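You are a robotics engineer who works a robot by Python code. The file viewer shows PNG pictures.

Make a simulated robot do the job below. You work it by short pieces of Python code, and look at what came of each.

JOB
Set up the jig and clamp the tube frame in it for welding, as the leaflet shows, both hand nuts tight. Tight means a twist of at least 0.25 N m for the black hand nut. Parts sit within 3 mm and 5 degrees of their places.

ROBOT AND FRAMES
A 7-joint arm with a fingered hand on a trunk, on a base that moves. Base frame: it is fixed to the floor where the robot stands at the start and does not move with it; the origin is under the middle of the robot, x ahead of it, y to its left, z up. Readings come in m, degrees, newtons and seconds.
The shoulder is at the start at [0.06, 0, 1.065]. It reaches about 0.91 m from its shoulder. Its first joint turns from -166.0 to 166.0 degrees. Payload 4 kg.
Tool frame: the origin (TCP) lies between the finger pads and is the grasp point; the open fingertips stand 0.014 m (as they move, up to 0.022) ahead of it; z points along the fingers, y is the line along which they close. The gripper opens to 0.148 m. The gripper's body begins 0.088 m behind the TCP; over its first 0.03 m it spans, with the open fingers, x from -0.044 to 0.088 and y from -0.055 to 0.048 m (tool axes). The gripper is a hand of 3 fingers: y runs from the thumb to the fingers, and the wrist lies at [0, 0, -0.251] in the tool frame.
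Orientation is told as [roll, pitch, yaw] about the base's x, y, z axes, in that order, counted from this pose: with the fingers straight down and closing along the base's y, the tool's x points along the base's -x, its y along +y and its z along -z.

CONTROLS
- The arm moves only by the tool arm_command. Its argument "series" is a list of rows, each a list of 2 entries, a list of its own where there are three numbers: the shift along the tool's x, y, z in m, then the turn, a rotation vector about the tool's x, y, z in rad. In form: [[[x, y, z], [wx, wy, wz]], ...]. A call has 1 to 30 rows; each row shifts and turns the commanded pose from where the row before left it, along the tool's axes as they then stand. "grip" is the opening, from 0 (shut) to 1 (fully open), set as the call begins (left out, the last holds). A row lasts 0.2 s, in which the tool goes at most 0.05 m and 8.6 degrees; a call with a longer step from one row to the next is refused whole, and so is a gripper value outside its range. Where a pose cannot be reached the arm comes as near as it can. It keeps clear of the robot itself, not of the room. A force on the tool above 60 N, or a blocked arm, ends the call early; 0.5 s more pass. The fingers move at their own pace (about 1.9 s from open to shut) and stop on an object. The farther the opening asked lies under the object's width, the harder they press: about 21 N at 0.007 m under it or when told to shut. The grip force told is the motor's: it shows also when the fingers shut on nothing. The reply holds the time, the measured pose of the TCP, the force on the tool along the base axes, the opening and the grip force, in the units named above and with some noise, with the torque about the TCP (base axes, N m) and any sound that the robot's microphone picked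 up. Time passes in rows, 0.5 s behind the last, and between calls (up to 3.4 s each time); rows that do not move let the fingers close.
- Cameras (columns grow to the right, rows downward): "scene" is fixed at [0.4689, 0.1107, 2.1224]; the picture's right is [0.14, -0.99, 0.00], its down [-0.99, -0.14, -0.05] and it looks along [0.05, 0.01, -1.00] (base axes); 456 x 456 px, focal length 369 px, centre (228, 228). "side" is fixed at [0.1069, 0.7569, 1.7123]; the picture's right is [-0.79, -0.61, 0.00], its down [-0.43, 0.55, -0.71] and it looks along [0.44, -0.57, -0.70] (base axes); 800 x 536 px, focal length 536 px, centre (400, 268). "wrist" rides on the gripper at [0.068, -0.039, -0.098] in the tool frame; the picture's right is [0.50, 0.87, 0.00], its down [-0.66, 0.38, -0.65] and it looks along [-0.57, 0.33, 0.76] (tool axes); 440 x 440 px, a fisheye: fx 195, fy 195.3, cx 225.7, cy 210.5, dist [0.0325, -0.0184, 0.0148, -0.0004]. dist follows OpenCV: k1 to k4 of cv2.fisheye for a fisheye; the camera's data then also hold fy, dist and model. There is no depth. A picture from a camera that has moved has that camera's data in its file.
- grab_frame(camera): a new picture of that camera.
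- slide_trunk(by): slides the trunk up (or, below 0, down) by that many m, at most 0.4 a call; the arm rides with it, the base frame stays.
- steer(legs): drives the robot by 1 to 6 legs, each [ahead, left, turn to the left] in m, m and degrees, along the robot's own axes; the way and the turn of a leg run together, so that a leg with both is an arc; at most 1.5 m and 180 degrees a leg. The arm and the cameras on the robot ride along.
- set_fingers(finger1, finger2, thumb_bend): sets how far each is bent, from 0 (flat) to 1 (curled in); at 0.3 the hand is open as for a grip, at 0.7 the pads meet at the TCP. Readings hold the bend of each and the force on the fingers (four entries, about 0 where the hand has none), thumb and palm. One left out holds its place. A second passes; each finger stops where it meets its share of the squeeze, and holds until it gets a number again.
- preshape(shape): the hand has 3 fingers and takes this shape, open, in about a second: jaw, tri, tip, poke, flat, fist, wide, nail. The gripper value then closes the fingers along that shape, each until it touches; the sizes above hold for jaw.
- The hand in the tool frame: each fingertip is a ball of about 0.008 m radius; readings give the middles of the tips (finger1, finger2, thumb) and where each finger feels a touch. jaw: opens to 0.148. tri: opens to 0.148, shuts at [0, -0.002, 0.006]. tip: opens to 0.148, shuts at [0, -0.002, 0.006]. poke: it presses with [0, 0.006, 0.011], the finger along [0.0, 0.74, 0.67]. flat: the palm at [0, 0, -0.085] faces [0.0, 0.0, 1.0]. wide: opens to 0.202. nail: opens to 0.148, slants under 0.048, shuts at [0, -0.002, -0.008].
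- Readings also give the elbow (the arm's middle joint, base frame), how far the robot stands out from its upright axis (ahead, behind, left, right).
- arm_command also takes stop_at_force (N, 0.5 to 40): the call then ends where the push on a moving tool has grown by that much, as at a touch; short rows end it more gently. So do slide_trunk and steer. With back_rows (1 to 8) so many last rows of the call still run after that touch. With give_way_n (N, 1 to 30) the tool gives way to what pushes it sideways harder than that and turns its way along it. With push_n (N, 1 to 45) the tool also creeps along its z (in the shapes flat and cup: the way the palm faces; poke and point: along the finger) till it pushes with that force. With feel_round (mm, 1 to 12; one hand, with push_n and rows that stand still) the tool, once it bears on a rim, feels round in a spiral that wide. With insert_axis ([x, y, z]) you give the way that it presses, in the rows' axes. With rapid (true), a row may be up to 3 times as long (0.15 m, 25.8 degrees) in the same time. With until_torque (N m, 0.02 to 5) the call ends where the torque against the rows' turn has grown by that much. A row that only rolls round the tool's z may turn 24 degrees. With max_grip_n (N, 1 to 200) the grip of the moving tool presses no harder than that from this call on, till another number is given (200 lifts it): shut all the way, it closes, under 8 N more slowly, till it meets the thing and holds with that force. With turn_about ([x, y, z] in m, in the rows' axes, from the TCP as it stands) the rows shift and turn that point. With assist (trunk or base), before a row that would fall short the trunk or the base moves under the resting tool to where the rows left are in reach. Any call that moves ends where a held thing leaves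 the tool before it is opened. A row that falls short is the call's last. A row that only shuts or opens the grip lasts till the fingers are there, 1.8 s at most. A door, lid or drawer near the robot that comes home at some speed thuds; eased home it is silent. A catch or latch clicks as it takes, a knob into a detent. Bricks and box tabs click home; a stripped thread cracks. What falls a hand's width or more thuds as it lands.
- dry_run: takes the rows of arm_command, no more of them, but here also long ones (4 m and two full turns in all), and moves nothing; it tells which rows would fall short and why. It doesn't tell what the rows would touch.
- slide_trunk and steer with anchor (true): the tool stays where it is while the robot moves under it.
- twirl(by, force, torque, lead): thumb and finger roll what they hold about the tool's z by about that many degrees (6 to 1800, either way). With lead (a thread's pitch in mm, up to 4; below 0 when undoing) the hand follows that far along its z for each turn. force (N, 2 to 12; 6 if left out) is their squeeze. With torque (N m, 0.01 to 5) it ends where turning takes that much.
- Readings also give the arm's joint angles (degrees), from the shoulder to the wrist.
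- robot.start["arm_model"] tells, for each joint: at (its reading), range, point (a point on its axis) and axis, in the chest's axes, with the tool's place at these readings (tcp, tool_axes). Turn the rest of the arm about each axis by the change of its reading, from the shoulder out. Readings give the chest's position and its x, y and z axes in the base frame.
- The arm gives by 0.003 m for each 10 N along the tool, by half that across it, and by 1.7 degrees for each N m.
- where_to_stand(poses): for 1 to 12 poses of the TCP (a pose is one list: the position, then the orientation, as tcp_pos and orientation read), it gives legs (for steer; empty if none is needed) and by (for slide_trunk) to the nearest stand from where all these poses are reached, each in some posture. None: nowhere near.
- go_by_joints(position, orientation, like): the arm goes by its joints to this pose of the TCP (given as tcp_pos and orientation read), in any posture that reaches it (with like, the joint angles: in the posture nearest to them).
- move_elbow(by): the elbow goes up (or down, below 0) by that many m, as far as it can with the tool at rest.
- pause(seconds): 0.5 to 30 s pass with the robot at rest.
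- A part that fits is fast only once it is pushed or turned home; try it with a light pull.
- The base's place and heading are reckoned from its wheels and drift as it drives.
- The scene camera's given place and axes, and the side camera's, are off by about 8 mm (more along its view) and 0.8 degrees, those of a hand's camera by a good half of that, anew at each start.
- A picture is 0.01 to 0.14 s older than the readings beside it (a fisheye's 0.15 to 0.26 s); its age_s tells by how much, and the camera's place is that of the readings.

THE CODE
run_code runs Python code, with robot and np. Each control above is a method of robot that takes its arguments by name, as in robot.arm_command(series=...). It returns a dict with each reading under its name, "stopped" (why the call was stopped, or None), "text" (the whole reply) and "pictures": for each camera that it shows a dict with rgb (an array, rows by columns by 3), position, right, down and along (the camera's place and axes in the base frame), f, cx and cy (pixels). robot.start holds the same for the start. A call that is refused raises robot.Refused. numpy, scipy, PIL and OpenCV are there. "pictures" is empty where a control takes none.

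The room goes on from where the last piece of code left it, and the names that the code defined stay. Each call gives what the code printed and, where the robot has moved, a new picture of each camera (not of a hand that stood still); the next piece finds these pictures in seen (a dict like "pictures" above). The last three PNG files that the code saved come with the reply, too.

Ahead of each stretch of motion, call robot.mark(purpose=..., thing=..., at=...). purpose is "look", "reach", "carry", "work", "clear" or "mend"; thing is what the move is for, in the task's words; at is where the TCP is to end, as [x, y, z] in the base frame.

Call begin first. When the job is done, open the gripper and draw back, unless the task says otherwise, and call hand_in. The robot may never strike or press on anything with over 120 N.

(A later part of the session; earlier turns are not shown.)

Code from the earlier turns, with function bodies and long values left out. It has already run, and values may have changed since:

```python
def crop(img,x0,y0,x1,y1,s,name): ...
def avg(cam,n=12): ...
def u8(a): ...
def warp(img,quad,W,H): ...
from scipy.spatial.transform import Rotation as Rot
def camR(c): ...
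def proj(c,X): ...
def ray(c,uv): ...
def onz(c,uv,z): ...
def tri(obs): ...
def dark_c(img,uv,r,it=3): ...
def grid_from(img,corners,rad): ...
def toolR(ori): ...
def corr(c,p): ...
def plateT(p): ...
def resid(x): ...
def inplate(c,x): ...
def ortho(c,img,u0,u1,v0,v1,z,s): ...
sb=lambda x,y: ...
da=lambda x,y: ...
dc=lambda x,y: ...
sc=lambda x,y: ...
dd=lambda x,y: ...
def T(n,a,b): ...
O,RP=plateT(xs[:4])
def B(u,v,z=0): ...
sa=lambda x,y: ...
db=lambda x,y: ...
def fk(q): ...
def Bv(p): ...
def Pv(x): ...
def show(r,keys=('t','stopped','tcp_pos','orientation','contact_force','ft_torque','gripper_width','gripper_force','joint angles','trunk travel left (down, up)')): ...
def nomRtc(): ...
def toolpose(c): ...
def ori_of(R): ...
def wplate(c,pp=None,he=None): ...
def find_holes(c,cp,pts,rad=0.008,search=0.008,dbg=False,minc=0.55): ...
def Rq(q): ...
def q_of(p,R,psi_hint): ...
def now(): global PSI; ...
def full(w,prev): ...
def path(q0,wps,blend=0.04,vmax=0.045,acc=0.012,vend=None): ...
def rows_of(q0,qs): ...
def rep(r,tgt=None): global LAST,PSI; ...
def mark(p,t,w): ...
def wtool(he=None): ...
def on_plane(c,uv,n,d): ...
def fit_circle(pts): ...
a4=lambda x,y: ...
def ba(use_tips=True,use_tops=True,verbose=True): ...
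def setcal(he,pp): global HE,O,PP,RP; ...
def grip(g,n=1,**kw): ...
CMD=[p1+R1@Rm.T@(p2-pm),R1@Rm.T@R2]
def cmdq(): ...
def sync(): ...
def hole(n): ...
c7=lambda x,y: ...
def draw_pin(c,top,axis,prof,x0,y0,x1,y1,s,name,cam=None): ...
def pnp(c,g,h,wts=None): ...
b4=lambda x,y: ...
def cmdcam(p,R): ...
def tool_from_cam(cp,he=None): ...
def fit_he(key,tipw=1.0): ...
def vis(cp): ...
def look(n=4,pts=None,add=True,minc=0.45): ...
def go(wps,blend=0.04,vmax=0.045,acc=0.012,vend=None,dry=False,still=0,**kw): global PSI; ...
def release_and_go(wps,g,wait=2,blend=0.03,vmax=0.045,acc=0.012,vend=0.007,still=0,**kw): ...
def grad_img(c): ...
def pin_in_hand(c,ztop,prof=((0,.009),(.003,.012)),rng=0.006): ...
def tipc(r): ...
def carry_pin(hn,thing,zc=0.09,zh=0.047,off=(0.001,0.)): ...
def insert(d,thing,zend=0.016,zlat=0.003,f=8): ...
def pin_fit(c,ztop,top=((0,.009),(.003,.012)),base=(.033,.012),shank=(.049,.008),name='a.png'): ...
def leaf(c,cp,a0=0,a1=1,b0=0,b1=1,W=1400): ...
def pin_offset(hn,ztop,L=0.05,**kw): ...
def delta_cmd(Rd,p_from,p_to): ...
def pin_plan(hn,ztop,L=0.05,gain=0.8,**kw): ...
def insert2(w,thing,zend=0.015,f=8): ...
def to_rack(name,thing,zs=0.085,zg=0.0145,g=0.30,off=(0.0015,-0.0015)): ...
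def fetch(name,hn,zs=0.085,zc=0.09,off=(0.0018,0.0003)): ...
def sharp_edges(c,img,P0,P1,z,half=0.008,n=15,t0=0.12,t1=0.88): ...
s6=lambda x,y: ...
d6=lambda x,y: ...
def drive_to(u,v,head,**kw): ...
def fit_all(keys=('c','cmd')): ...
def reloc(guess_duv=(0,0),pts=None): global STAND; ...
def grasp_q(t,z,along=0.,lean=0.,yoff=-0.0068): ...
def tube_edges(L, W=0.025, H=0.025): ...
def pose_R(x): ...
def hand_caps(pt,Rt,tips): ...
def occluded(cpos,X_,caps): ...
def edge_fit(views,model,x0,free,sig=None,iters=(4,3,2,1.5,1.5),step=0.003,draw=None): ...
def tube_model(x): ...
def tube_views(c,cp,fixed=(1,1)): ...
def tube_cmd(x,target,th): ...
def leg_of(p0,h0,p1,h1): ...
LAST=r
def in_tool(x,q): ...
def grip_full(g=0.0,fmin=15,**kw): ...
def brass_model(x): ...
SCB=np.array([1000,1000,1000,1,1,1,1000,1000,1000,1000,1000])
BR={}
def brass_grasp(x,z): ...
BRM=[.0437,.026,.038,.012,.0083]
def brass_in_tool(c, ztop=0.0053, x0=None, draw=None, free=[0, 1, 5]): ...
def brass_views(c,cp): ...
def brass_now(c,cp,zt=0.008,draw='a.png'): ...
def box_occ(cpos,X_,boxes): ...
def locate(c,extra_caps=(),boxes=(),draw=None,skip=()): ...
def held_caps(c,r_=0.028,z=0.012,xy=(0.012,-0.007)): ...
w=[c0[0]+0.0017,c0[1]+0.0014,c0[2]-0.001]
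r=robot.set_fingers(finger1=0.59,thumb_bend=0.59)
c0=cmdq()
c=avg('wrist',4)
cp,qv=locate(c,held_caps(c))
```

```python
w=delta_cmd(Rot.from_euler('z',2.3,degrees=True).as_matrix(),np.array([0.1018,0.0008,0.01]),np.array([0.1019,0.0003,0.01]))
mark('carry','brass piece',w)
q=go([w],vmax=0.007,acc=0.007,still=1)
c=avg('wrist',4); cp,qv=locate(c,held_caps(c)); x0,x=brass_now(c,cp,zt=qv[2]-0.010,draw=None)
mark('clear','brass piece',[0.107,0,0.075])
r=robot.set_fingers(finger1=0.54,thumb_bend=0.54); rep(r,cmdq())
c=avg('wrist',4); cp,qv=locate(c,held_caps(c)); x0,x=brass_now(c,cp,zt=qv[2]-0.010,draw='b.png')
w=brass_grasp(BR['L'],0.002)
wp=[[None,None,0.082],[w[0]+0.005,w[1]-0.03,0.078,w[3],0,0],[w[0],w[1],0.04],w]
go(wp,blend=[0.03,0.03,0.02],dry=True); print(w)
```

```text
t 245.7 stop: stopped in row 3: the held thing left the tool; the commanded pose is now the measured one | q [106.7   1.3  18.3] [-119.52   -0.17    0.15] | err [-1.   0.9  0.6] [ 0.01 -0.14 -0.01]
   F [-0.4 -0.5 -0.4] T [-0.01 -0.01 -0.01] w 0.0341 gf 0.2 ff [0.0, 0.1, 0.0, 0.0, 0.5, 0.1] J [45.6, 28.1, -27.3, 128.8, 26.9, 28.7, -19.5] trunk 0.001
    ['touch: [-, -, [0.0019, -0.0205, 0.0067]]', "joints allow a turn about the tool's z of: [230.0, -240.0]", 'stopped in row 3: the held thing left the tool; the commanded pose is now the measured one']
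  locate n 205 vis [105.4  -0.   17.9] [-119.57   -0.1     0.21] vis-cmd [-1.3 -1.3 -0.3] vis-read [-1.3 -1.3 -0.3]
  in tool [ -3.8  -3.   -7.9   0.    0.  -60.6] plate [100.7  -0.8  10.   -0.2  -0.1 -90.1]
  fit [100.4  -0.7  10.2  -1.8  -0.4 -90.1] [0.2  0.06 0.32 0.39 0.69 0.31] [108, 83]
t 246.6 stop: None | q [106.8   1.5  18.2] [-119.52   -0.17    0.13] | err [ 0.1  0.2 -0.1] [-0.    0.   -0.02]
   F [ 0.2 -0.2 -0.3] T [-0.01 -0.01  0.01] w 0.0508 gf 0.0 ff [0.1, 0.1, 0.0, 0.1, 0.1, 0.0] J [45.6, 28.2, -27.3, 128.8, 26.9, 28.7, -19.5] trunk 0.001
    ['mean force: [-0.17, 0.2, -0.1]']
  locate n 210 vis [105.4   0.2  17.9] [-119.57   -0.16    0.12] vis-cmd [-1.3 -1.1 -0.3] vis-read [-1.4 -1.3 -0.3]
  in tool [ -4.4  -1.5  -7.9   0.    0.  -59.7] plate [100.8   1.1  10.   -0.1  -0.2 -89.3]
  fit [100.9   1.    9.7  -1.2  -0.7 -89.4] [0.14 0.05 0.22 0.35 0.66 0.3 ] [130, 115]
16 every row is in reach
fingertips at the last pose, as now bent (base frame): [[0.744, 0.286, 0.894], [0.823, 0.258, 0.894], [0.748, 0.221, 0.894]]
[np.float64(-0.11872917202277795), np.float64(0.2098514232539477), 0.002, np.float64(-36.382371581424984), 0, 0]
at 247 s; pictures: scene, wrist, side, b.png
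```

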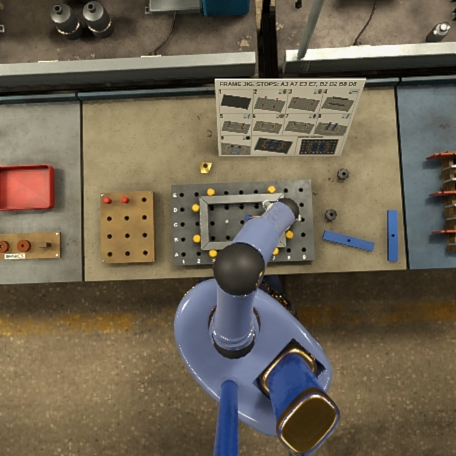

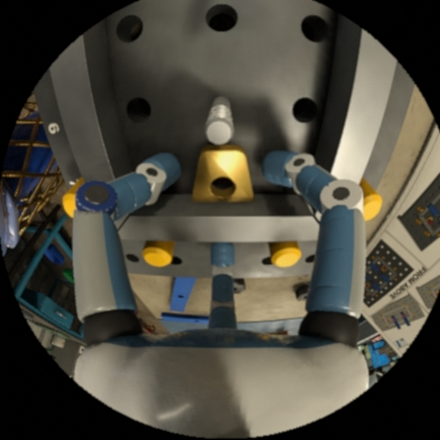

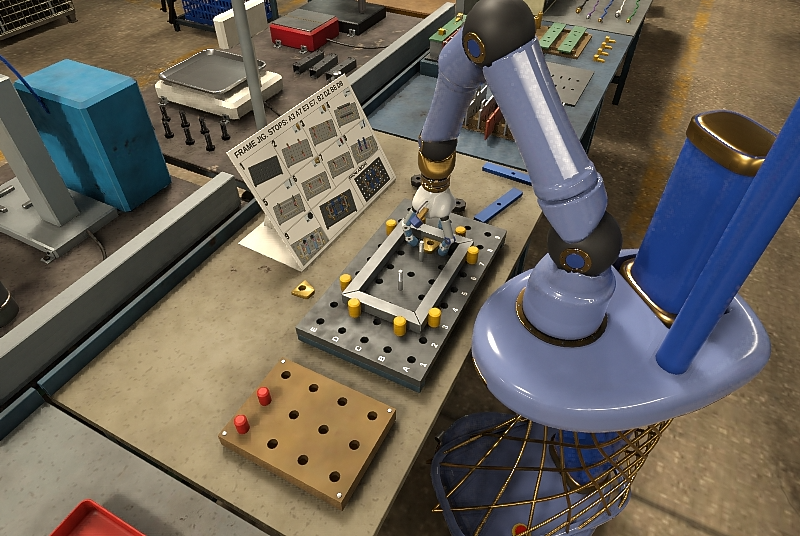

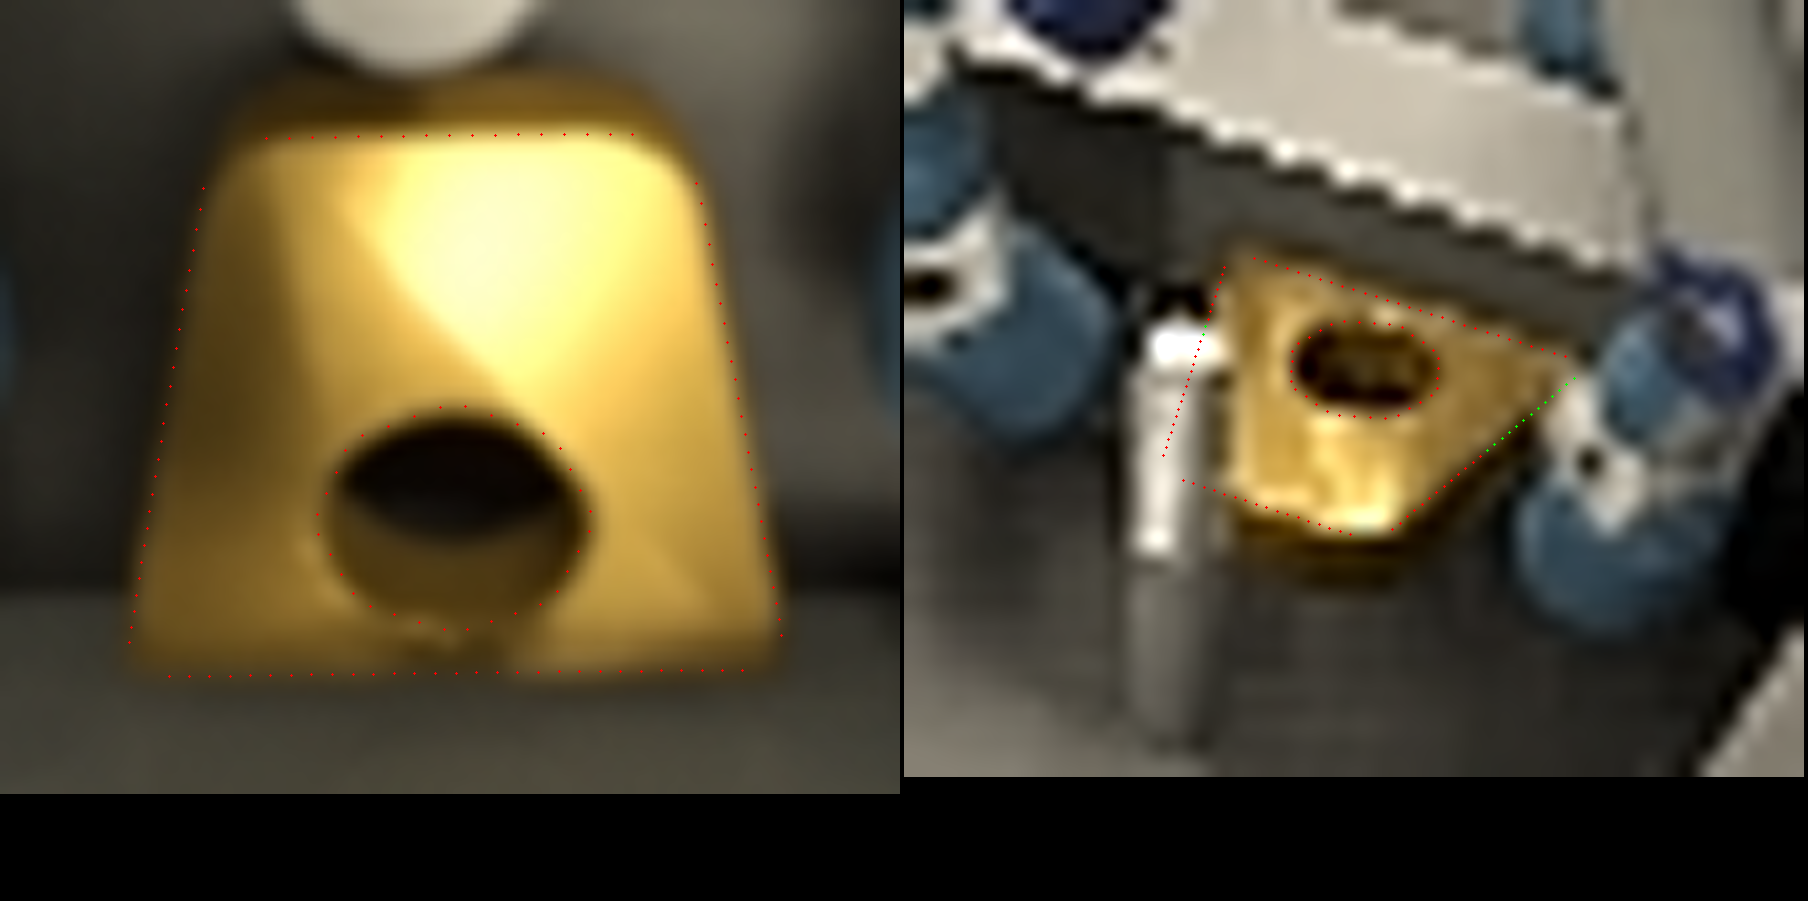

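```python
c0=cmdq(); c0[4:]=0; CMD[0],CMD[1]=Bv(c0[:3]),RP@Rq(c0)
mark('reach','second brass piece',[w[0],w[1],-0.025])
q=go(wp,blend=[0.03,0.03,0.02],vend=0.008,still=2)
c=avg('wrist',6); cp=wplate(c); V=tube_views(c,cp,fixed=(0,0))
xx,sd,n=edge_fit(V,brass_model,np.r_[BR['L'][:6],BRM],[0,1,5],iters=(6,4,3,2,1.5),step=0.002,draw='a.png'); print(np.round(xx*SCB,1))
print(np.array(brass_grasp(xx,0))-now())
```

```text
t 250.5 stop: None | q [-120.4  207.5    2.1] [-36.25  -0.29   0.42] | err [-1.7 -2.3  0.1] [ 0.13 -0.29  0.42]
   F [ 0.1  0.4 -0.4] T [-0.   -0.01  0.  ] w 0.0509 gf 0.1 ff [0.0, 0.0, 0.1, 0.0, 0.0, 0.0] J [31.9, 48.8, -7.0, 85.6, 7.9, 46.3, -50.7] trunk 0.001
    ['mean force: [-0.3, 0.28, -0.6]', "joints allow a turn about the tool's z of: [260.0, -160.0]"]
[-120.4  202.9  -30.     0.     0.    -8.2   43.7   26.    38.    12.     8.3]
[ 0.001   0.0018 -0.0021 -1.9386  0.2919 -0.4245]
at 251 s; pictures: scene, wrist, side, a.png
```

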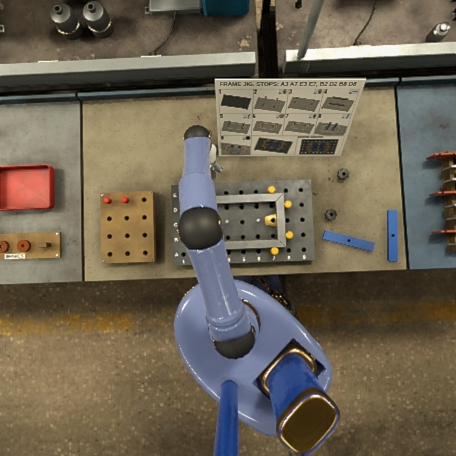

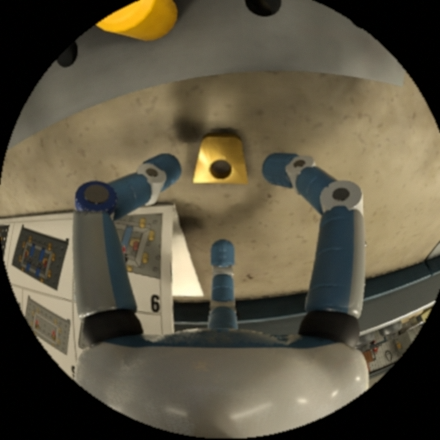

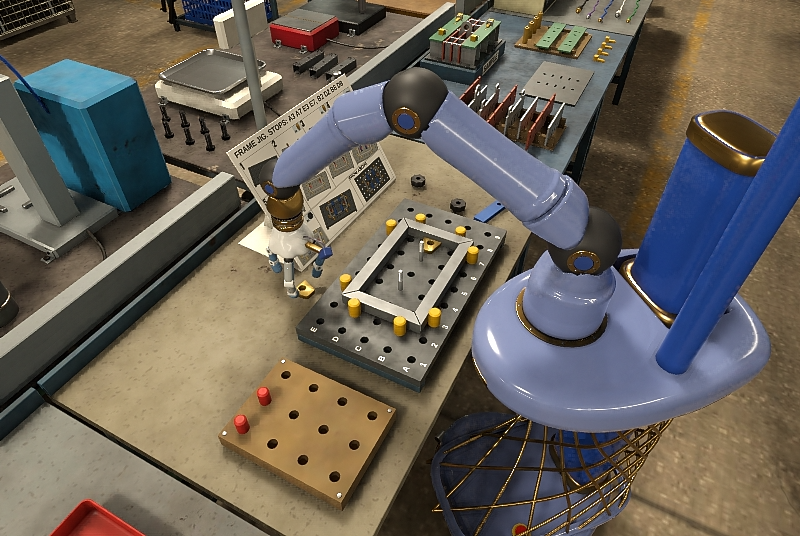

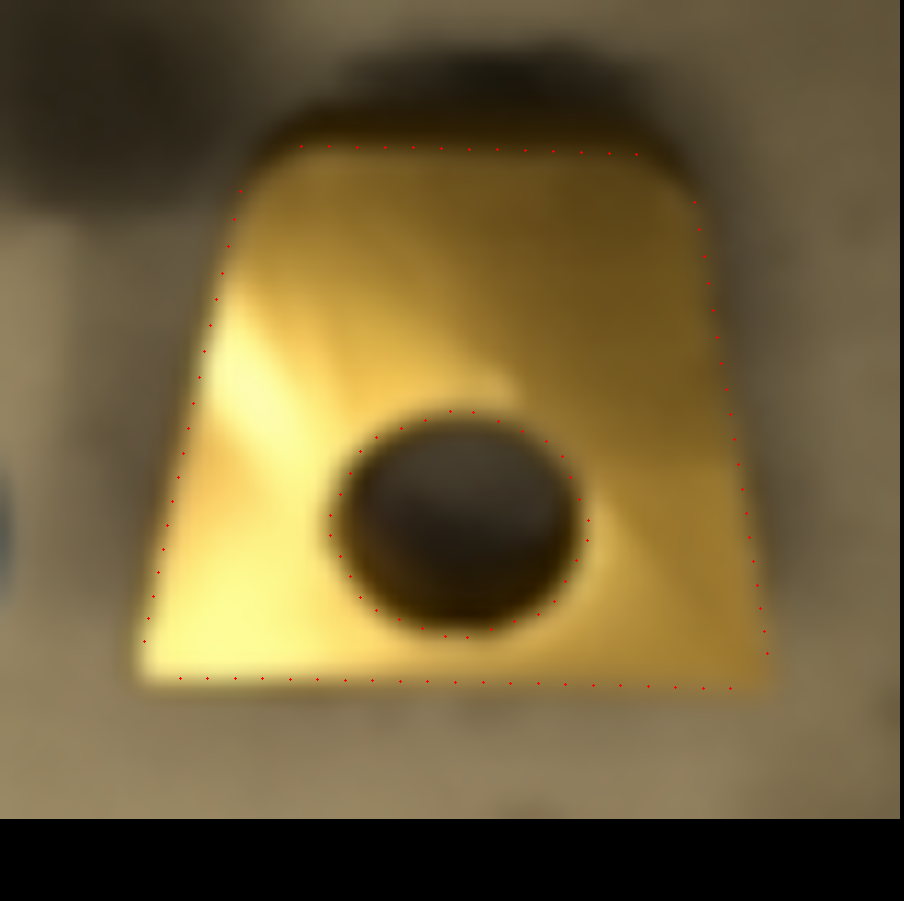

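```python
c0=cmdq(); tg=brass_grasp(xx,0); m=now(); w=[c0[0]+tg[0]-m[0],c0[1]+tg[1]-m[1],-0.029,c0[3]+tg[3]-m[3]]
mark('reach','second brass piece',[w[0],w[1],-0.025])
q=go([[w[0],w[1],-0.01,w[3]],w],blend=0.004,vmax=0.005,acc=0.005,stop_at_force=3)
c=avg('wrist',3); print(np.round(brass_in_tool(c,ztop=0.006)*SCB,1))
r=robot.set_fingers(finger1=0.608,thumb_bend=0.608); rep(r,cmdq()); print(r['bend'],np.array(r['fingertips'])*1000)
c=avg('wrist',3); xb=brass_in_tool(c,ztop=0.0065,draw='b.png'); print(np.round(xb*SCB,1))
assert min(r['finger forces'][0],r['finger forces'][4])>5
psi=-xb[5]; c0=cmdq()
wp=[[None,None,0.068],[-0.105,0.05,0.075,psi-8,0,0],[-0.102,0.0,0.07,psi,0,0],[None,None,0.052]]
go(wp,blend=[0.035,0.03,0.012],vmax=0.036,acc=0.006,vend=0.005,dry=True)
```

```text
t 252.5 stop: stopped in row 7: the force on the tool  | q [-116.6  211.2  -21.9] [-38.03  -0.16   0.38] | err [ 1.2 -0.5  7.1] [ 0.29 -0.16  0.38]
   F [-0.1 -0.5  1.6] T [ 0.07  0.01 -0.04] w 0.05 gf 0.7 ff [0.0, 1.1, 0.0, 0.0, 0.0, 0.0] J [32.1, 51.7, -7.0, 85.1, 8.6, 43.9, -49.5] trunk 0.001
    ['touch: [-, [-0.0553, 0.0295, 0.0145], -]', "joints allow a turn about the tool's z of: [250.0, -160.0]", '']
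[ -7.   -2.7  -6.    0.    0.  -60.4  43.7  26.   38.   12.    8.3]
t 253.8 stop: None | q [-117.   210.1  -23.1] [-38.01  -0.3    0.42] | err [ 0.7 -1.6 -1.2] [ 0.31 -0.3   0.42]
   F [-0.   0.5  1.7] T [-0.05 -0.08  0.02] w 0.0317 gf 6.5 ff [5.6, 0.1, 0.0, 0.1, 7.2, 0.0] J [32.1, 51.7, -7.0, 84.9, 8.5, 44.1, -49.5] trunk 0.001
    ['mean force: [-0.51, 0.23, 1.26]', 'touch: [[0.0178, 0.0102, 0.0058], -, [-0.0001, -0.0231, 0.0083]]']
[0.6, 0.43, 0.6] [[ 22.2  14.6   6.3]
 [-49.3  29.2   6.3]
 [  0.1 -26.3   5.9]]
[ -4.4  -2.6  -6.5   0.    0.  -64.4  43.7  26.   38.   12.    8.3]
25 every row is in reach
fingertips at the last pose, as now bent (base frame): [[0.541, 0.185, 0.944], [0.547, 0.258, 0.945], [0.588, 0.195, 0.944]]
at 254 s; pictures: scene, wrist, side, b.png
```

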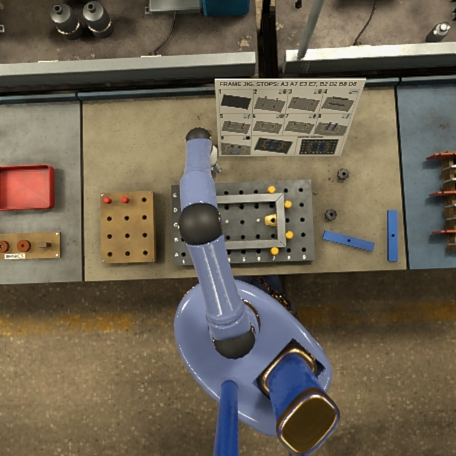

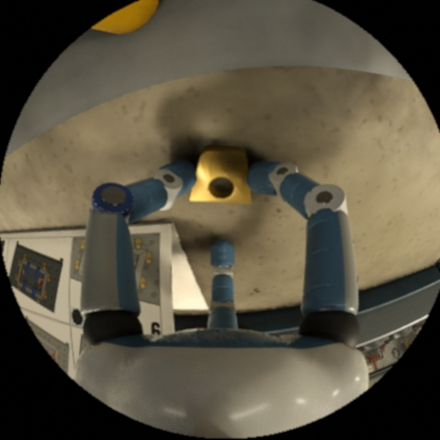

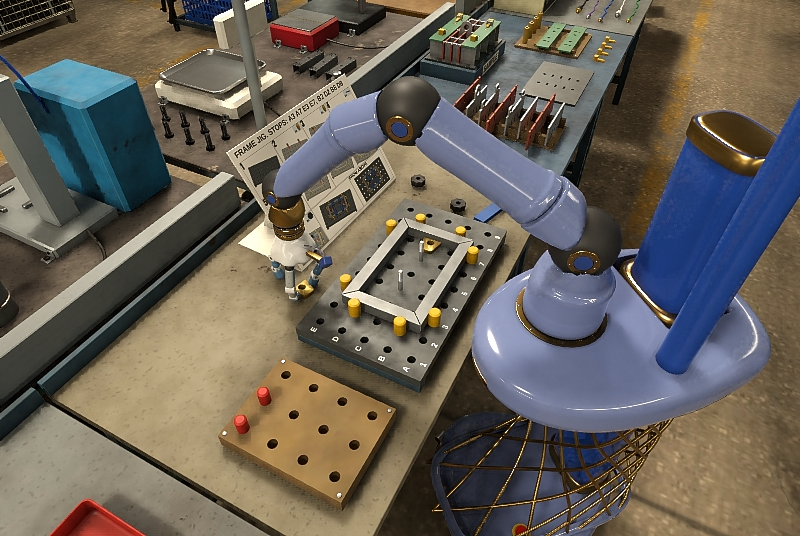

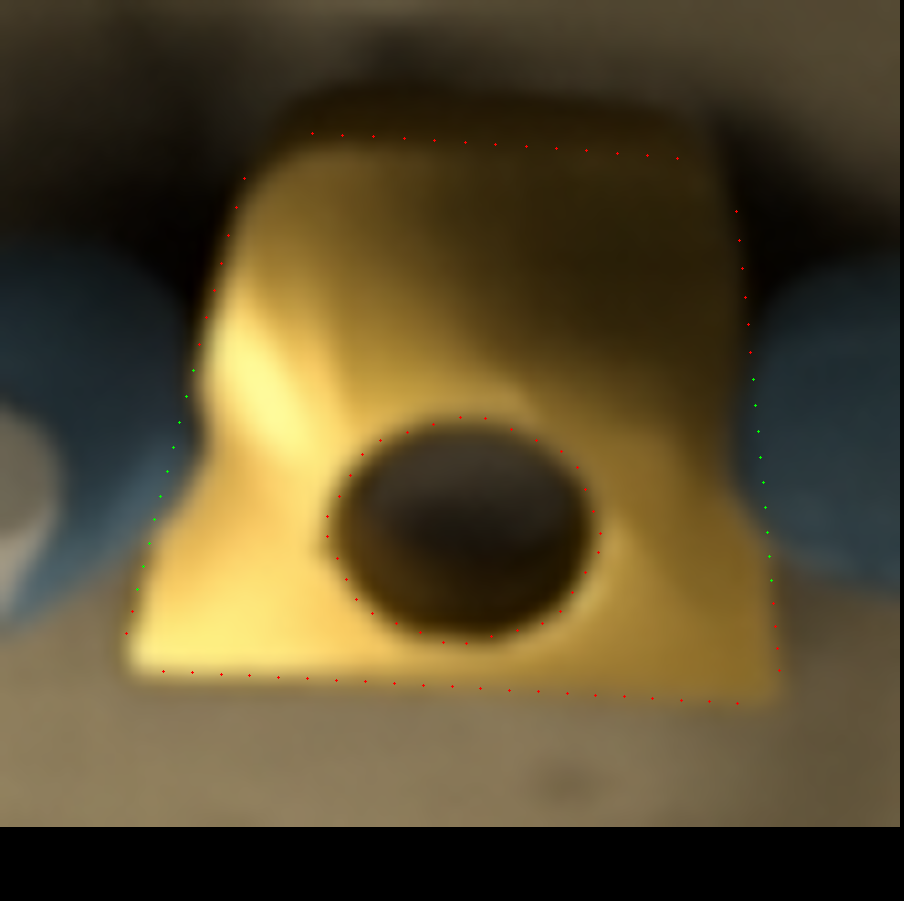

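```python
print(wp, psi)
print(now(), cmdq())
```

```text
[[None, None, 0.068], [-0.105, 0.05, 0.075, np.float64(56.43733105637952), 0, 0], [-0.102, 0.0, 0.07, np.float64(64.43733105637952), 0, 0], [None, None, 0.052]] 64.43733105637952
[ -0.117    0.2101  -0.0231 -38.0117  -0.3003   0.4179] [ -0.1177   0.2117  -0.0219 -38.321    0.       0.    ]
at 254 s; pictures: none, as the robot has not moved
```

```python
mark('carry','second brass piece',[-0.102,0,0.052])
r=go(wp,blend=[0.035,0.03,0.012],vmax=0.036,acc=0.006,vend=0.005,still=2)
```

```text
t 259.2 stop: None | q [-101.3   -1.    50.9] [64.62 -0.28  0.17] | err [ 0.7 -1.  -1.1] [ 0.18 -0.28  0.17]
   F [ 0.4  0.  -1.5] T [-0.01  0.    0.01] w 0.0316 gf 5.5 ff [5.6, 0.1, 0.0, 0.0, 5.4, 0.1] J [49.2, 17.7, 16.8, 133.5, -9.7, 30.0, -134.1] trunk 0.001
    ['mean force: [-0.01, -0.42, -0.67]', 'touch: [[0.0184, 0.0099, 0.0055], -, [0.0011, -0.0208, 0.0054]]', "joints allow a turn about the tool's z of: [360.0, -90.0]"]
at 259 s; pictures: scene, wrist, side
```

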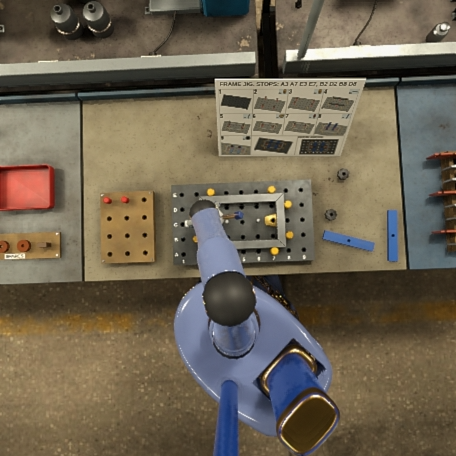

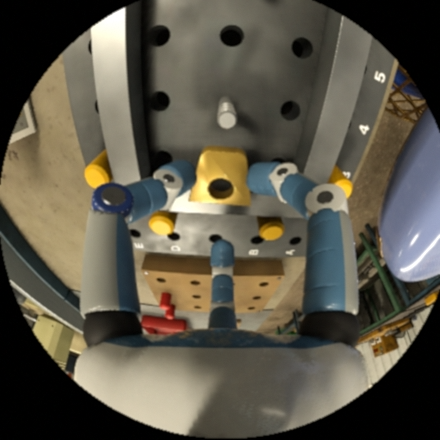

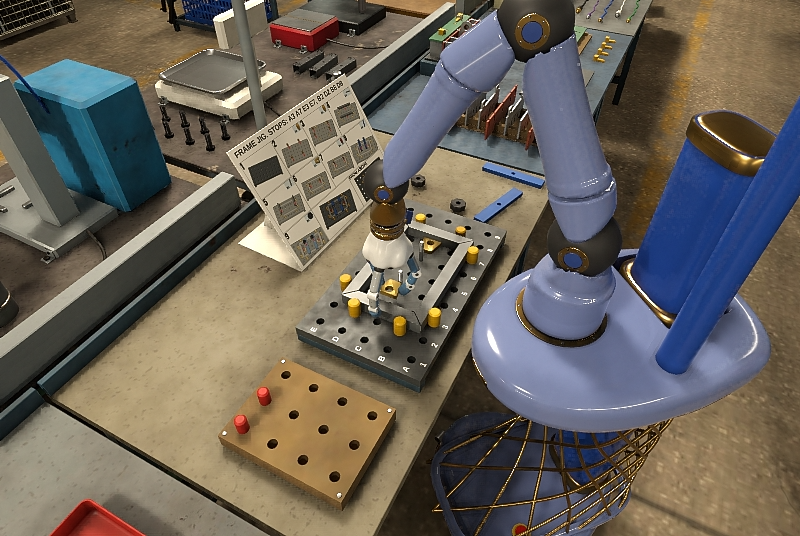

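```python
c=avg('wrist',4); cp,qv=locate(c,held_caps(c),draw='b.png'); x0,x=brass_now(c,cp,zt=0.008)
print(BRM); print(np.round(np.array(LAST['fingertips'])*1000,1))
pt,Rt=tool_from_cam(cp); print(np.round((pt+np.array(LAST['fingertips'])@Rt.T)*1000,1))
```

```text
locate n 267 vis [-100.7   -0.5   52.7] [64.48 -0.39  0.22] vis-cmd [ 1.3 -0.5  0.7] vis-read [0.6 0.5 1.8]
  in tool [ -2.5  -2.1  -8.    0.    0.  -65.5] plate [-97.6   0.2  44.7   0.2   0.4  89. ]
  fit [-97.1   0.2  45.2   1.9   1.5  89.2] [0.08 0.06 0.12 0.33 0.55 0.27] [100, 79]
[0.0437, 0.026, 0.038, 0.012, 0.0083]
[[ 21.   13.1   6.8]
 [-49.3  29.2   6.3]
 [  0.1 -26.3   5.9]]
[[ -87.4  -21.4   46. ]
 [-157.8   -5.6   46.6]
 [ -89.3   23.2   46.6]]
at 259 s; pictures: b.png, a.png
```

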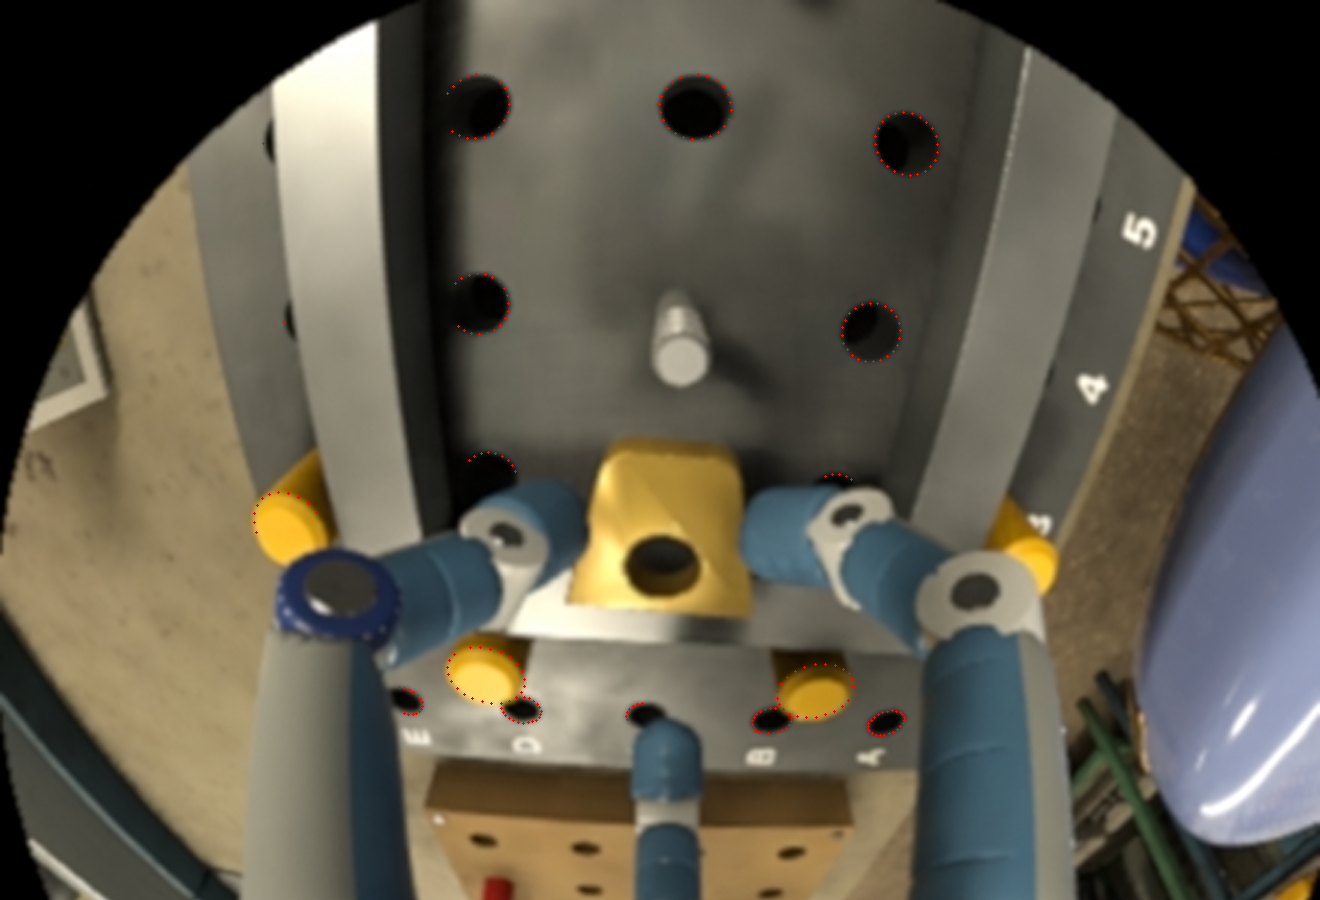

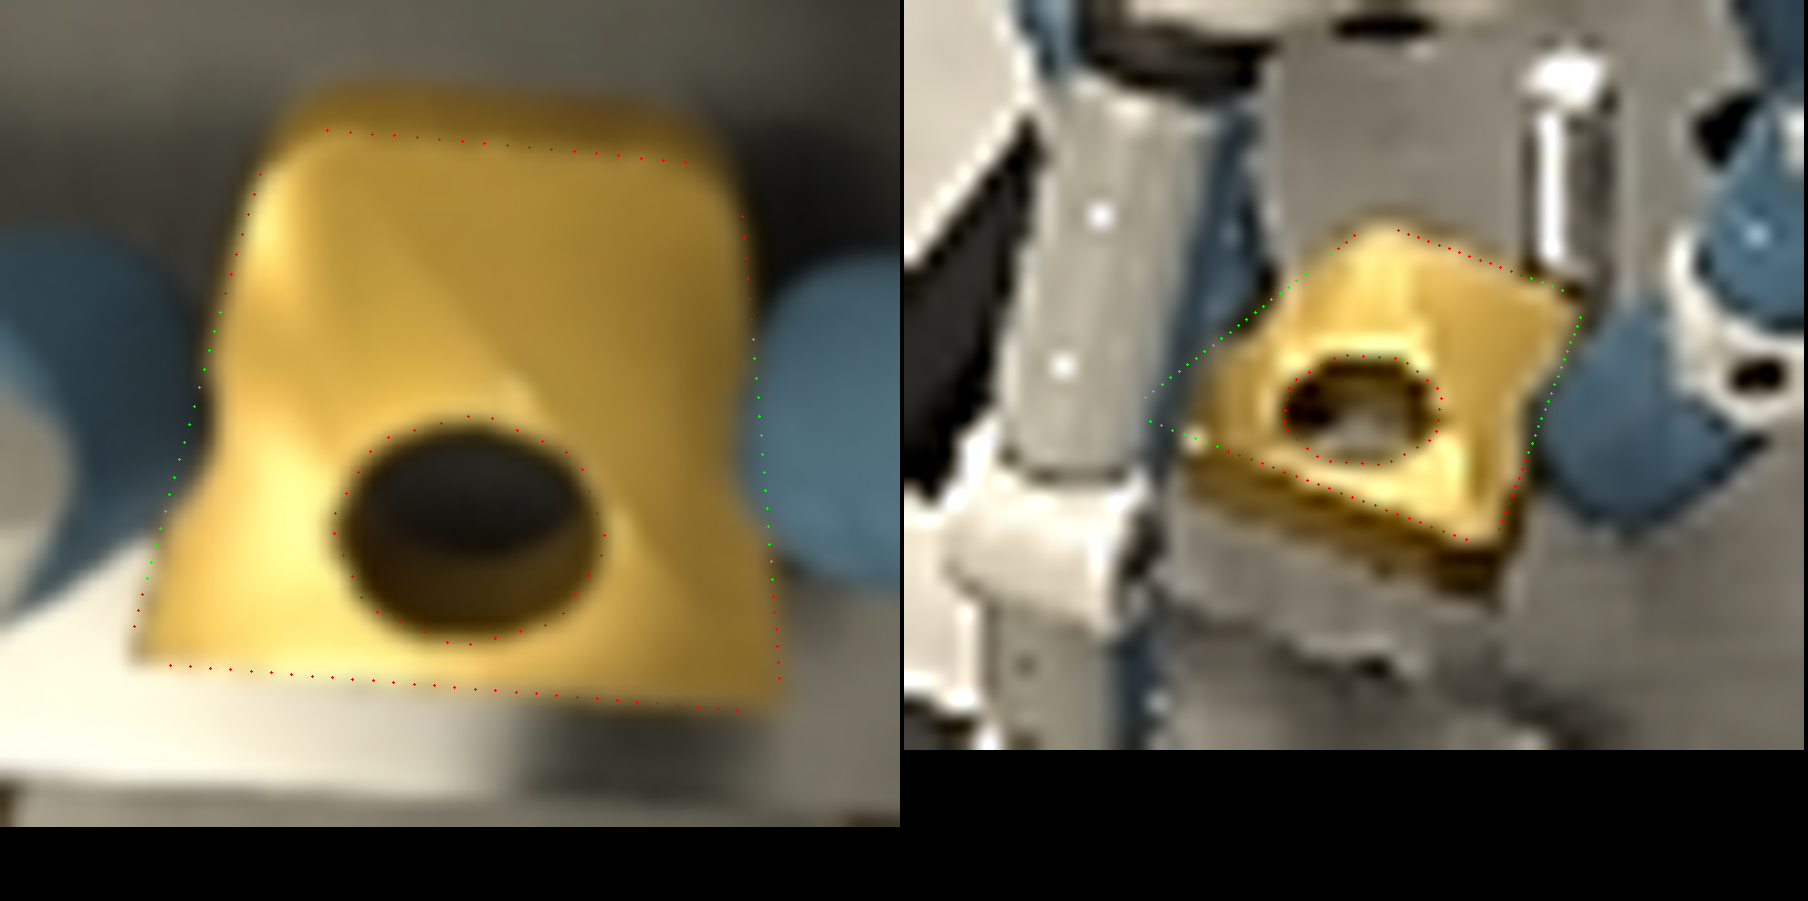

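```python
q=delta_cmd(Rot.from_euler('z',0.8,degrees=True).as_matrix(),x[:3],[-0.0985,0.0,0.0128]); print(np.round(q,4))
mark('carry','second brass piece',q[:3])
r=go([list(q)],vmax=0.012,acc=0.005,vend=0.003,still=2)
c=avg('wrist',4); cp,qv=locate(c,held_caps(c)); x0,x=brass_now(c,cp,zt=0.008)
```

```text
[-0.1034 -0.0003  0.0196 65.2373  0.      0.    ]
t 260.7 stop: None | q [-103.5   -0.7   19.7] [65.04 -0.26  0.14] | err [-0.1 -0.4  0.1] [-0.2  -0.26  0.14]
   F [-0.6  0.2 -0.2] T [ 0.02  0.04 -0.01] w 0.0316 gf 5.8 ff [5.4, 0.1, 0.0, 0.0, 5.4, 0.0] J [46.7, 23.1, 14.4, 134.2, -13.3, 24.2, -131.2] trunk 0.001
    ['mean force: [0.18, 0.28, -1.43]', 'touch: [[0.0173, 0.01, 0.0063], -, [0.002, -0.0212, 0.006]]', "joints allow a turn about the tool's z of: [360.0, -90.0]"]
  locate n 210 vis [-102.1   -0.8   20.4] [64.92 -0.41  0.17] vis-cmd [ 1.3 -0.6  0.8] vis-read [ 1.4 -0.1  0.7]
  in tool [ -2.5  -2.   -8.    0.    0.  -65.1] plate [-99.   -0.1  12.4   0.2   0.4  89.8]
  fit [-98.4  -0.2  13.1   1.9   2.2  90.3] [0.11 0.07 0.16 0.37 0.72 0.31] [96, 80]
at 261 s; pictures: scene, wrist, side, a.png
```

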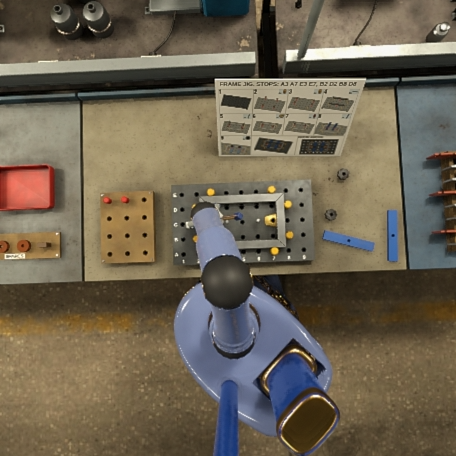

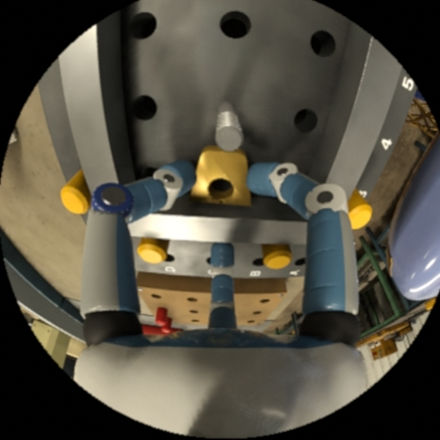

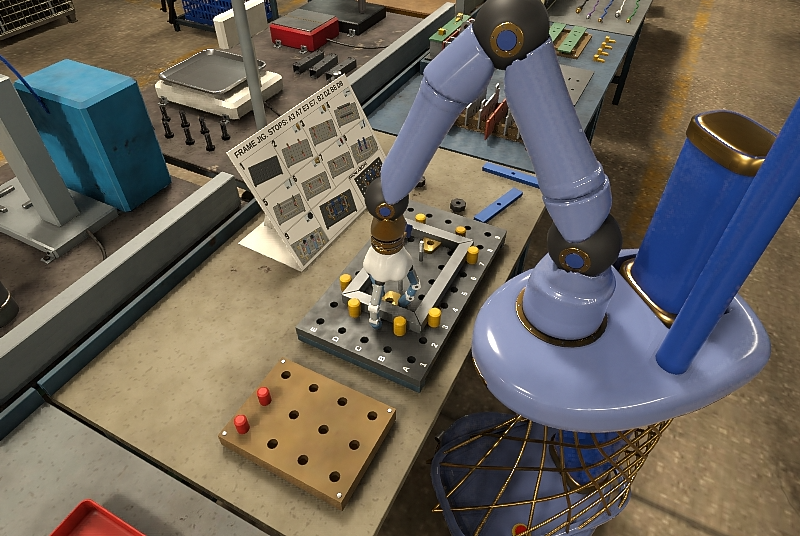

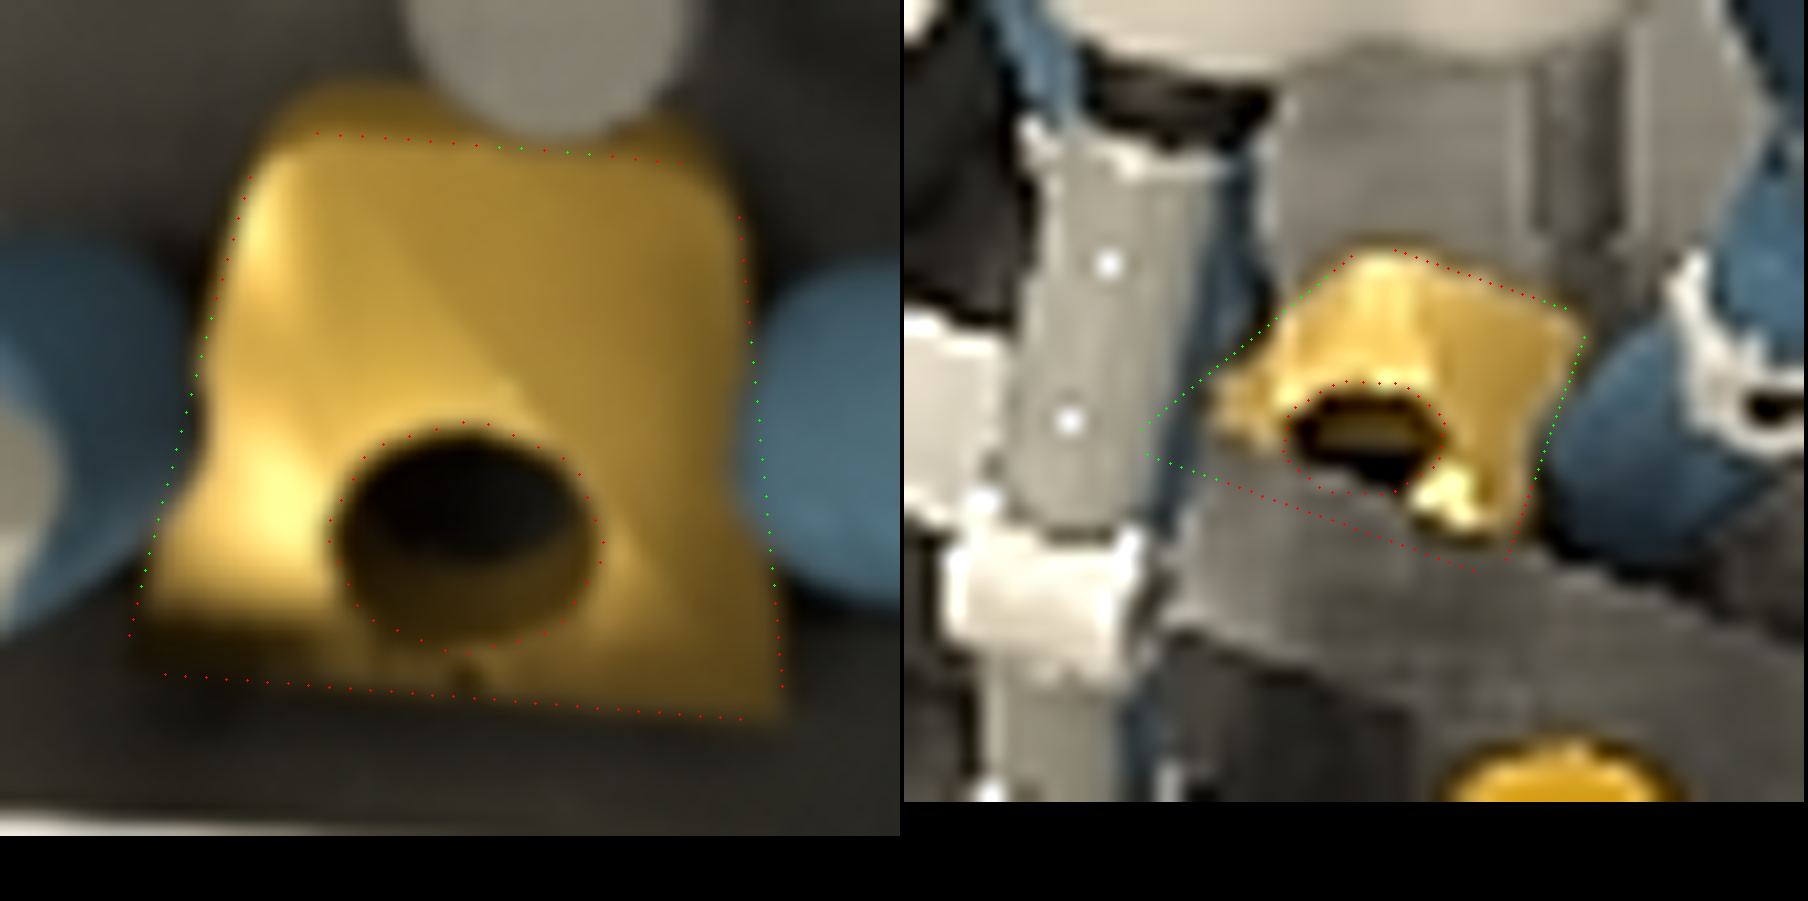

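```python
q=delta_cmd(Rot.from_euler('z',-0.1,degrees=True).as_matrix(),x[:3],[-0.0996,0.0,0.0094]); print(np.round(q,4))
mark('carry','second brass piece',q[:3])
r=go([list(q)],vmax=0.003,acc=0.003,vend=0.001,still=3)
c=avg('wrist',4); cp,qv=locate(c,held_caps(c)); x0,x=brass_now(c,cp,zt=0.008)
```

```text
[-0.1046 -0.      0.0159 65.1373  0.      0.    ]
t 262.8 stop: stopped in row 6: the held thing left the tool; the commanded pose is now the measured one | q [-104.5   -1.1   17.1] [64.98 -0.25  0.1 ] | err [ 0.1 -1.1  1.3] [-0.16 -0.25  0.1 ]
   F [ 0.2 -0.   1. ] T [-0.04 -0.03 -0.02] w 0.0315 gf 4.9 ff [5.6, 0.0, 0.0, 0.0, 4.4, 0.0] J [46.1, 23.6, 14.1, 134.1, -13.6, 23.9, -130.6] trunk 0.001
    ['mean force: [-0.27, 0.62, 3.13]', 'touch: [[0.0187, 0.0124, 0.0081], -, [0.0008, -0.0187, 0.0062]]', "joints allow a turn about the tool's z of: [360.0, -90.0]", 'stopped in row 6: the held thing left the tool; the commanded pose is now the measured one']
  locate n 206 vis [-103.2   -0.3   17.7] [64.95 -0.47  0.08] vis-cmd [1.4 0.8 0.6] vis-read [1.4 0.8 0.6]
  in tool [ -4.7  -0.1  -8.    0.    0.  -59.3] plate [-98.8  -2.3   9.7   0.1   0.5  95.7]
  fit [-99.4  -2.3   8.8   0.8  -0.4  95.2] [0.11 0.07 0.16 0.33 0.65 0.38] [98, 73]
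at 263 s; pictures: scene, wrist, side, a.png
```

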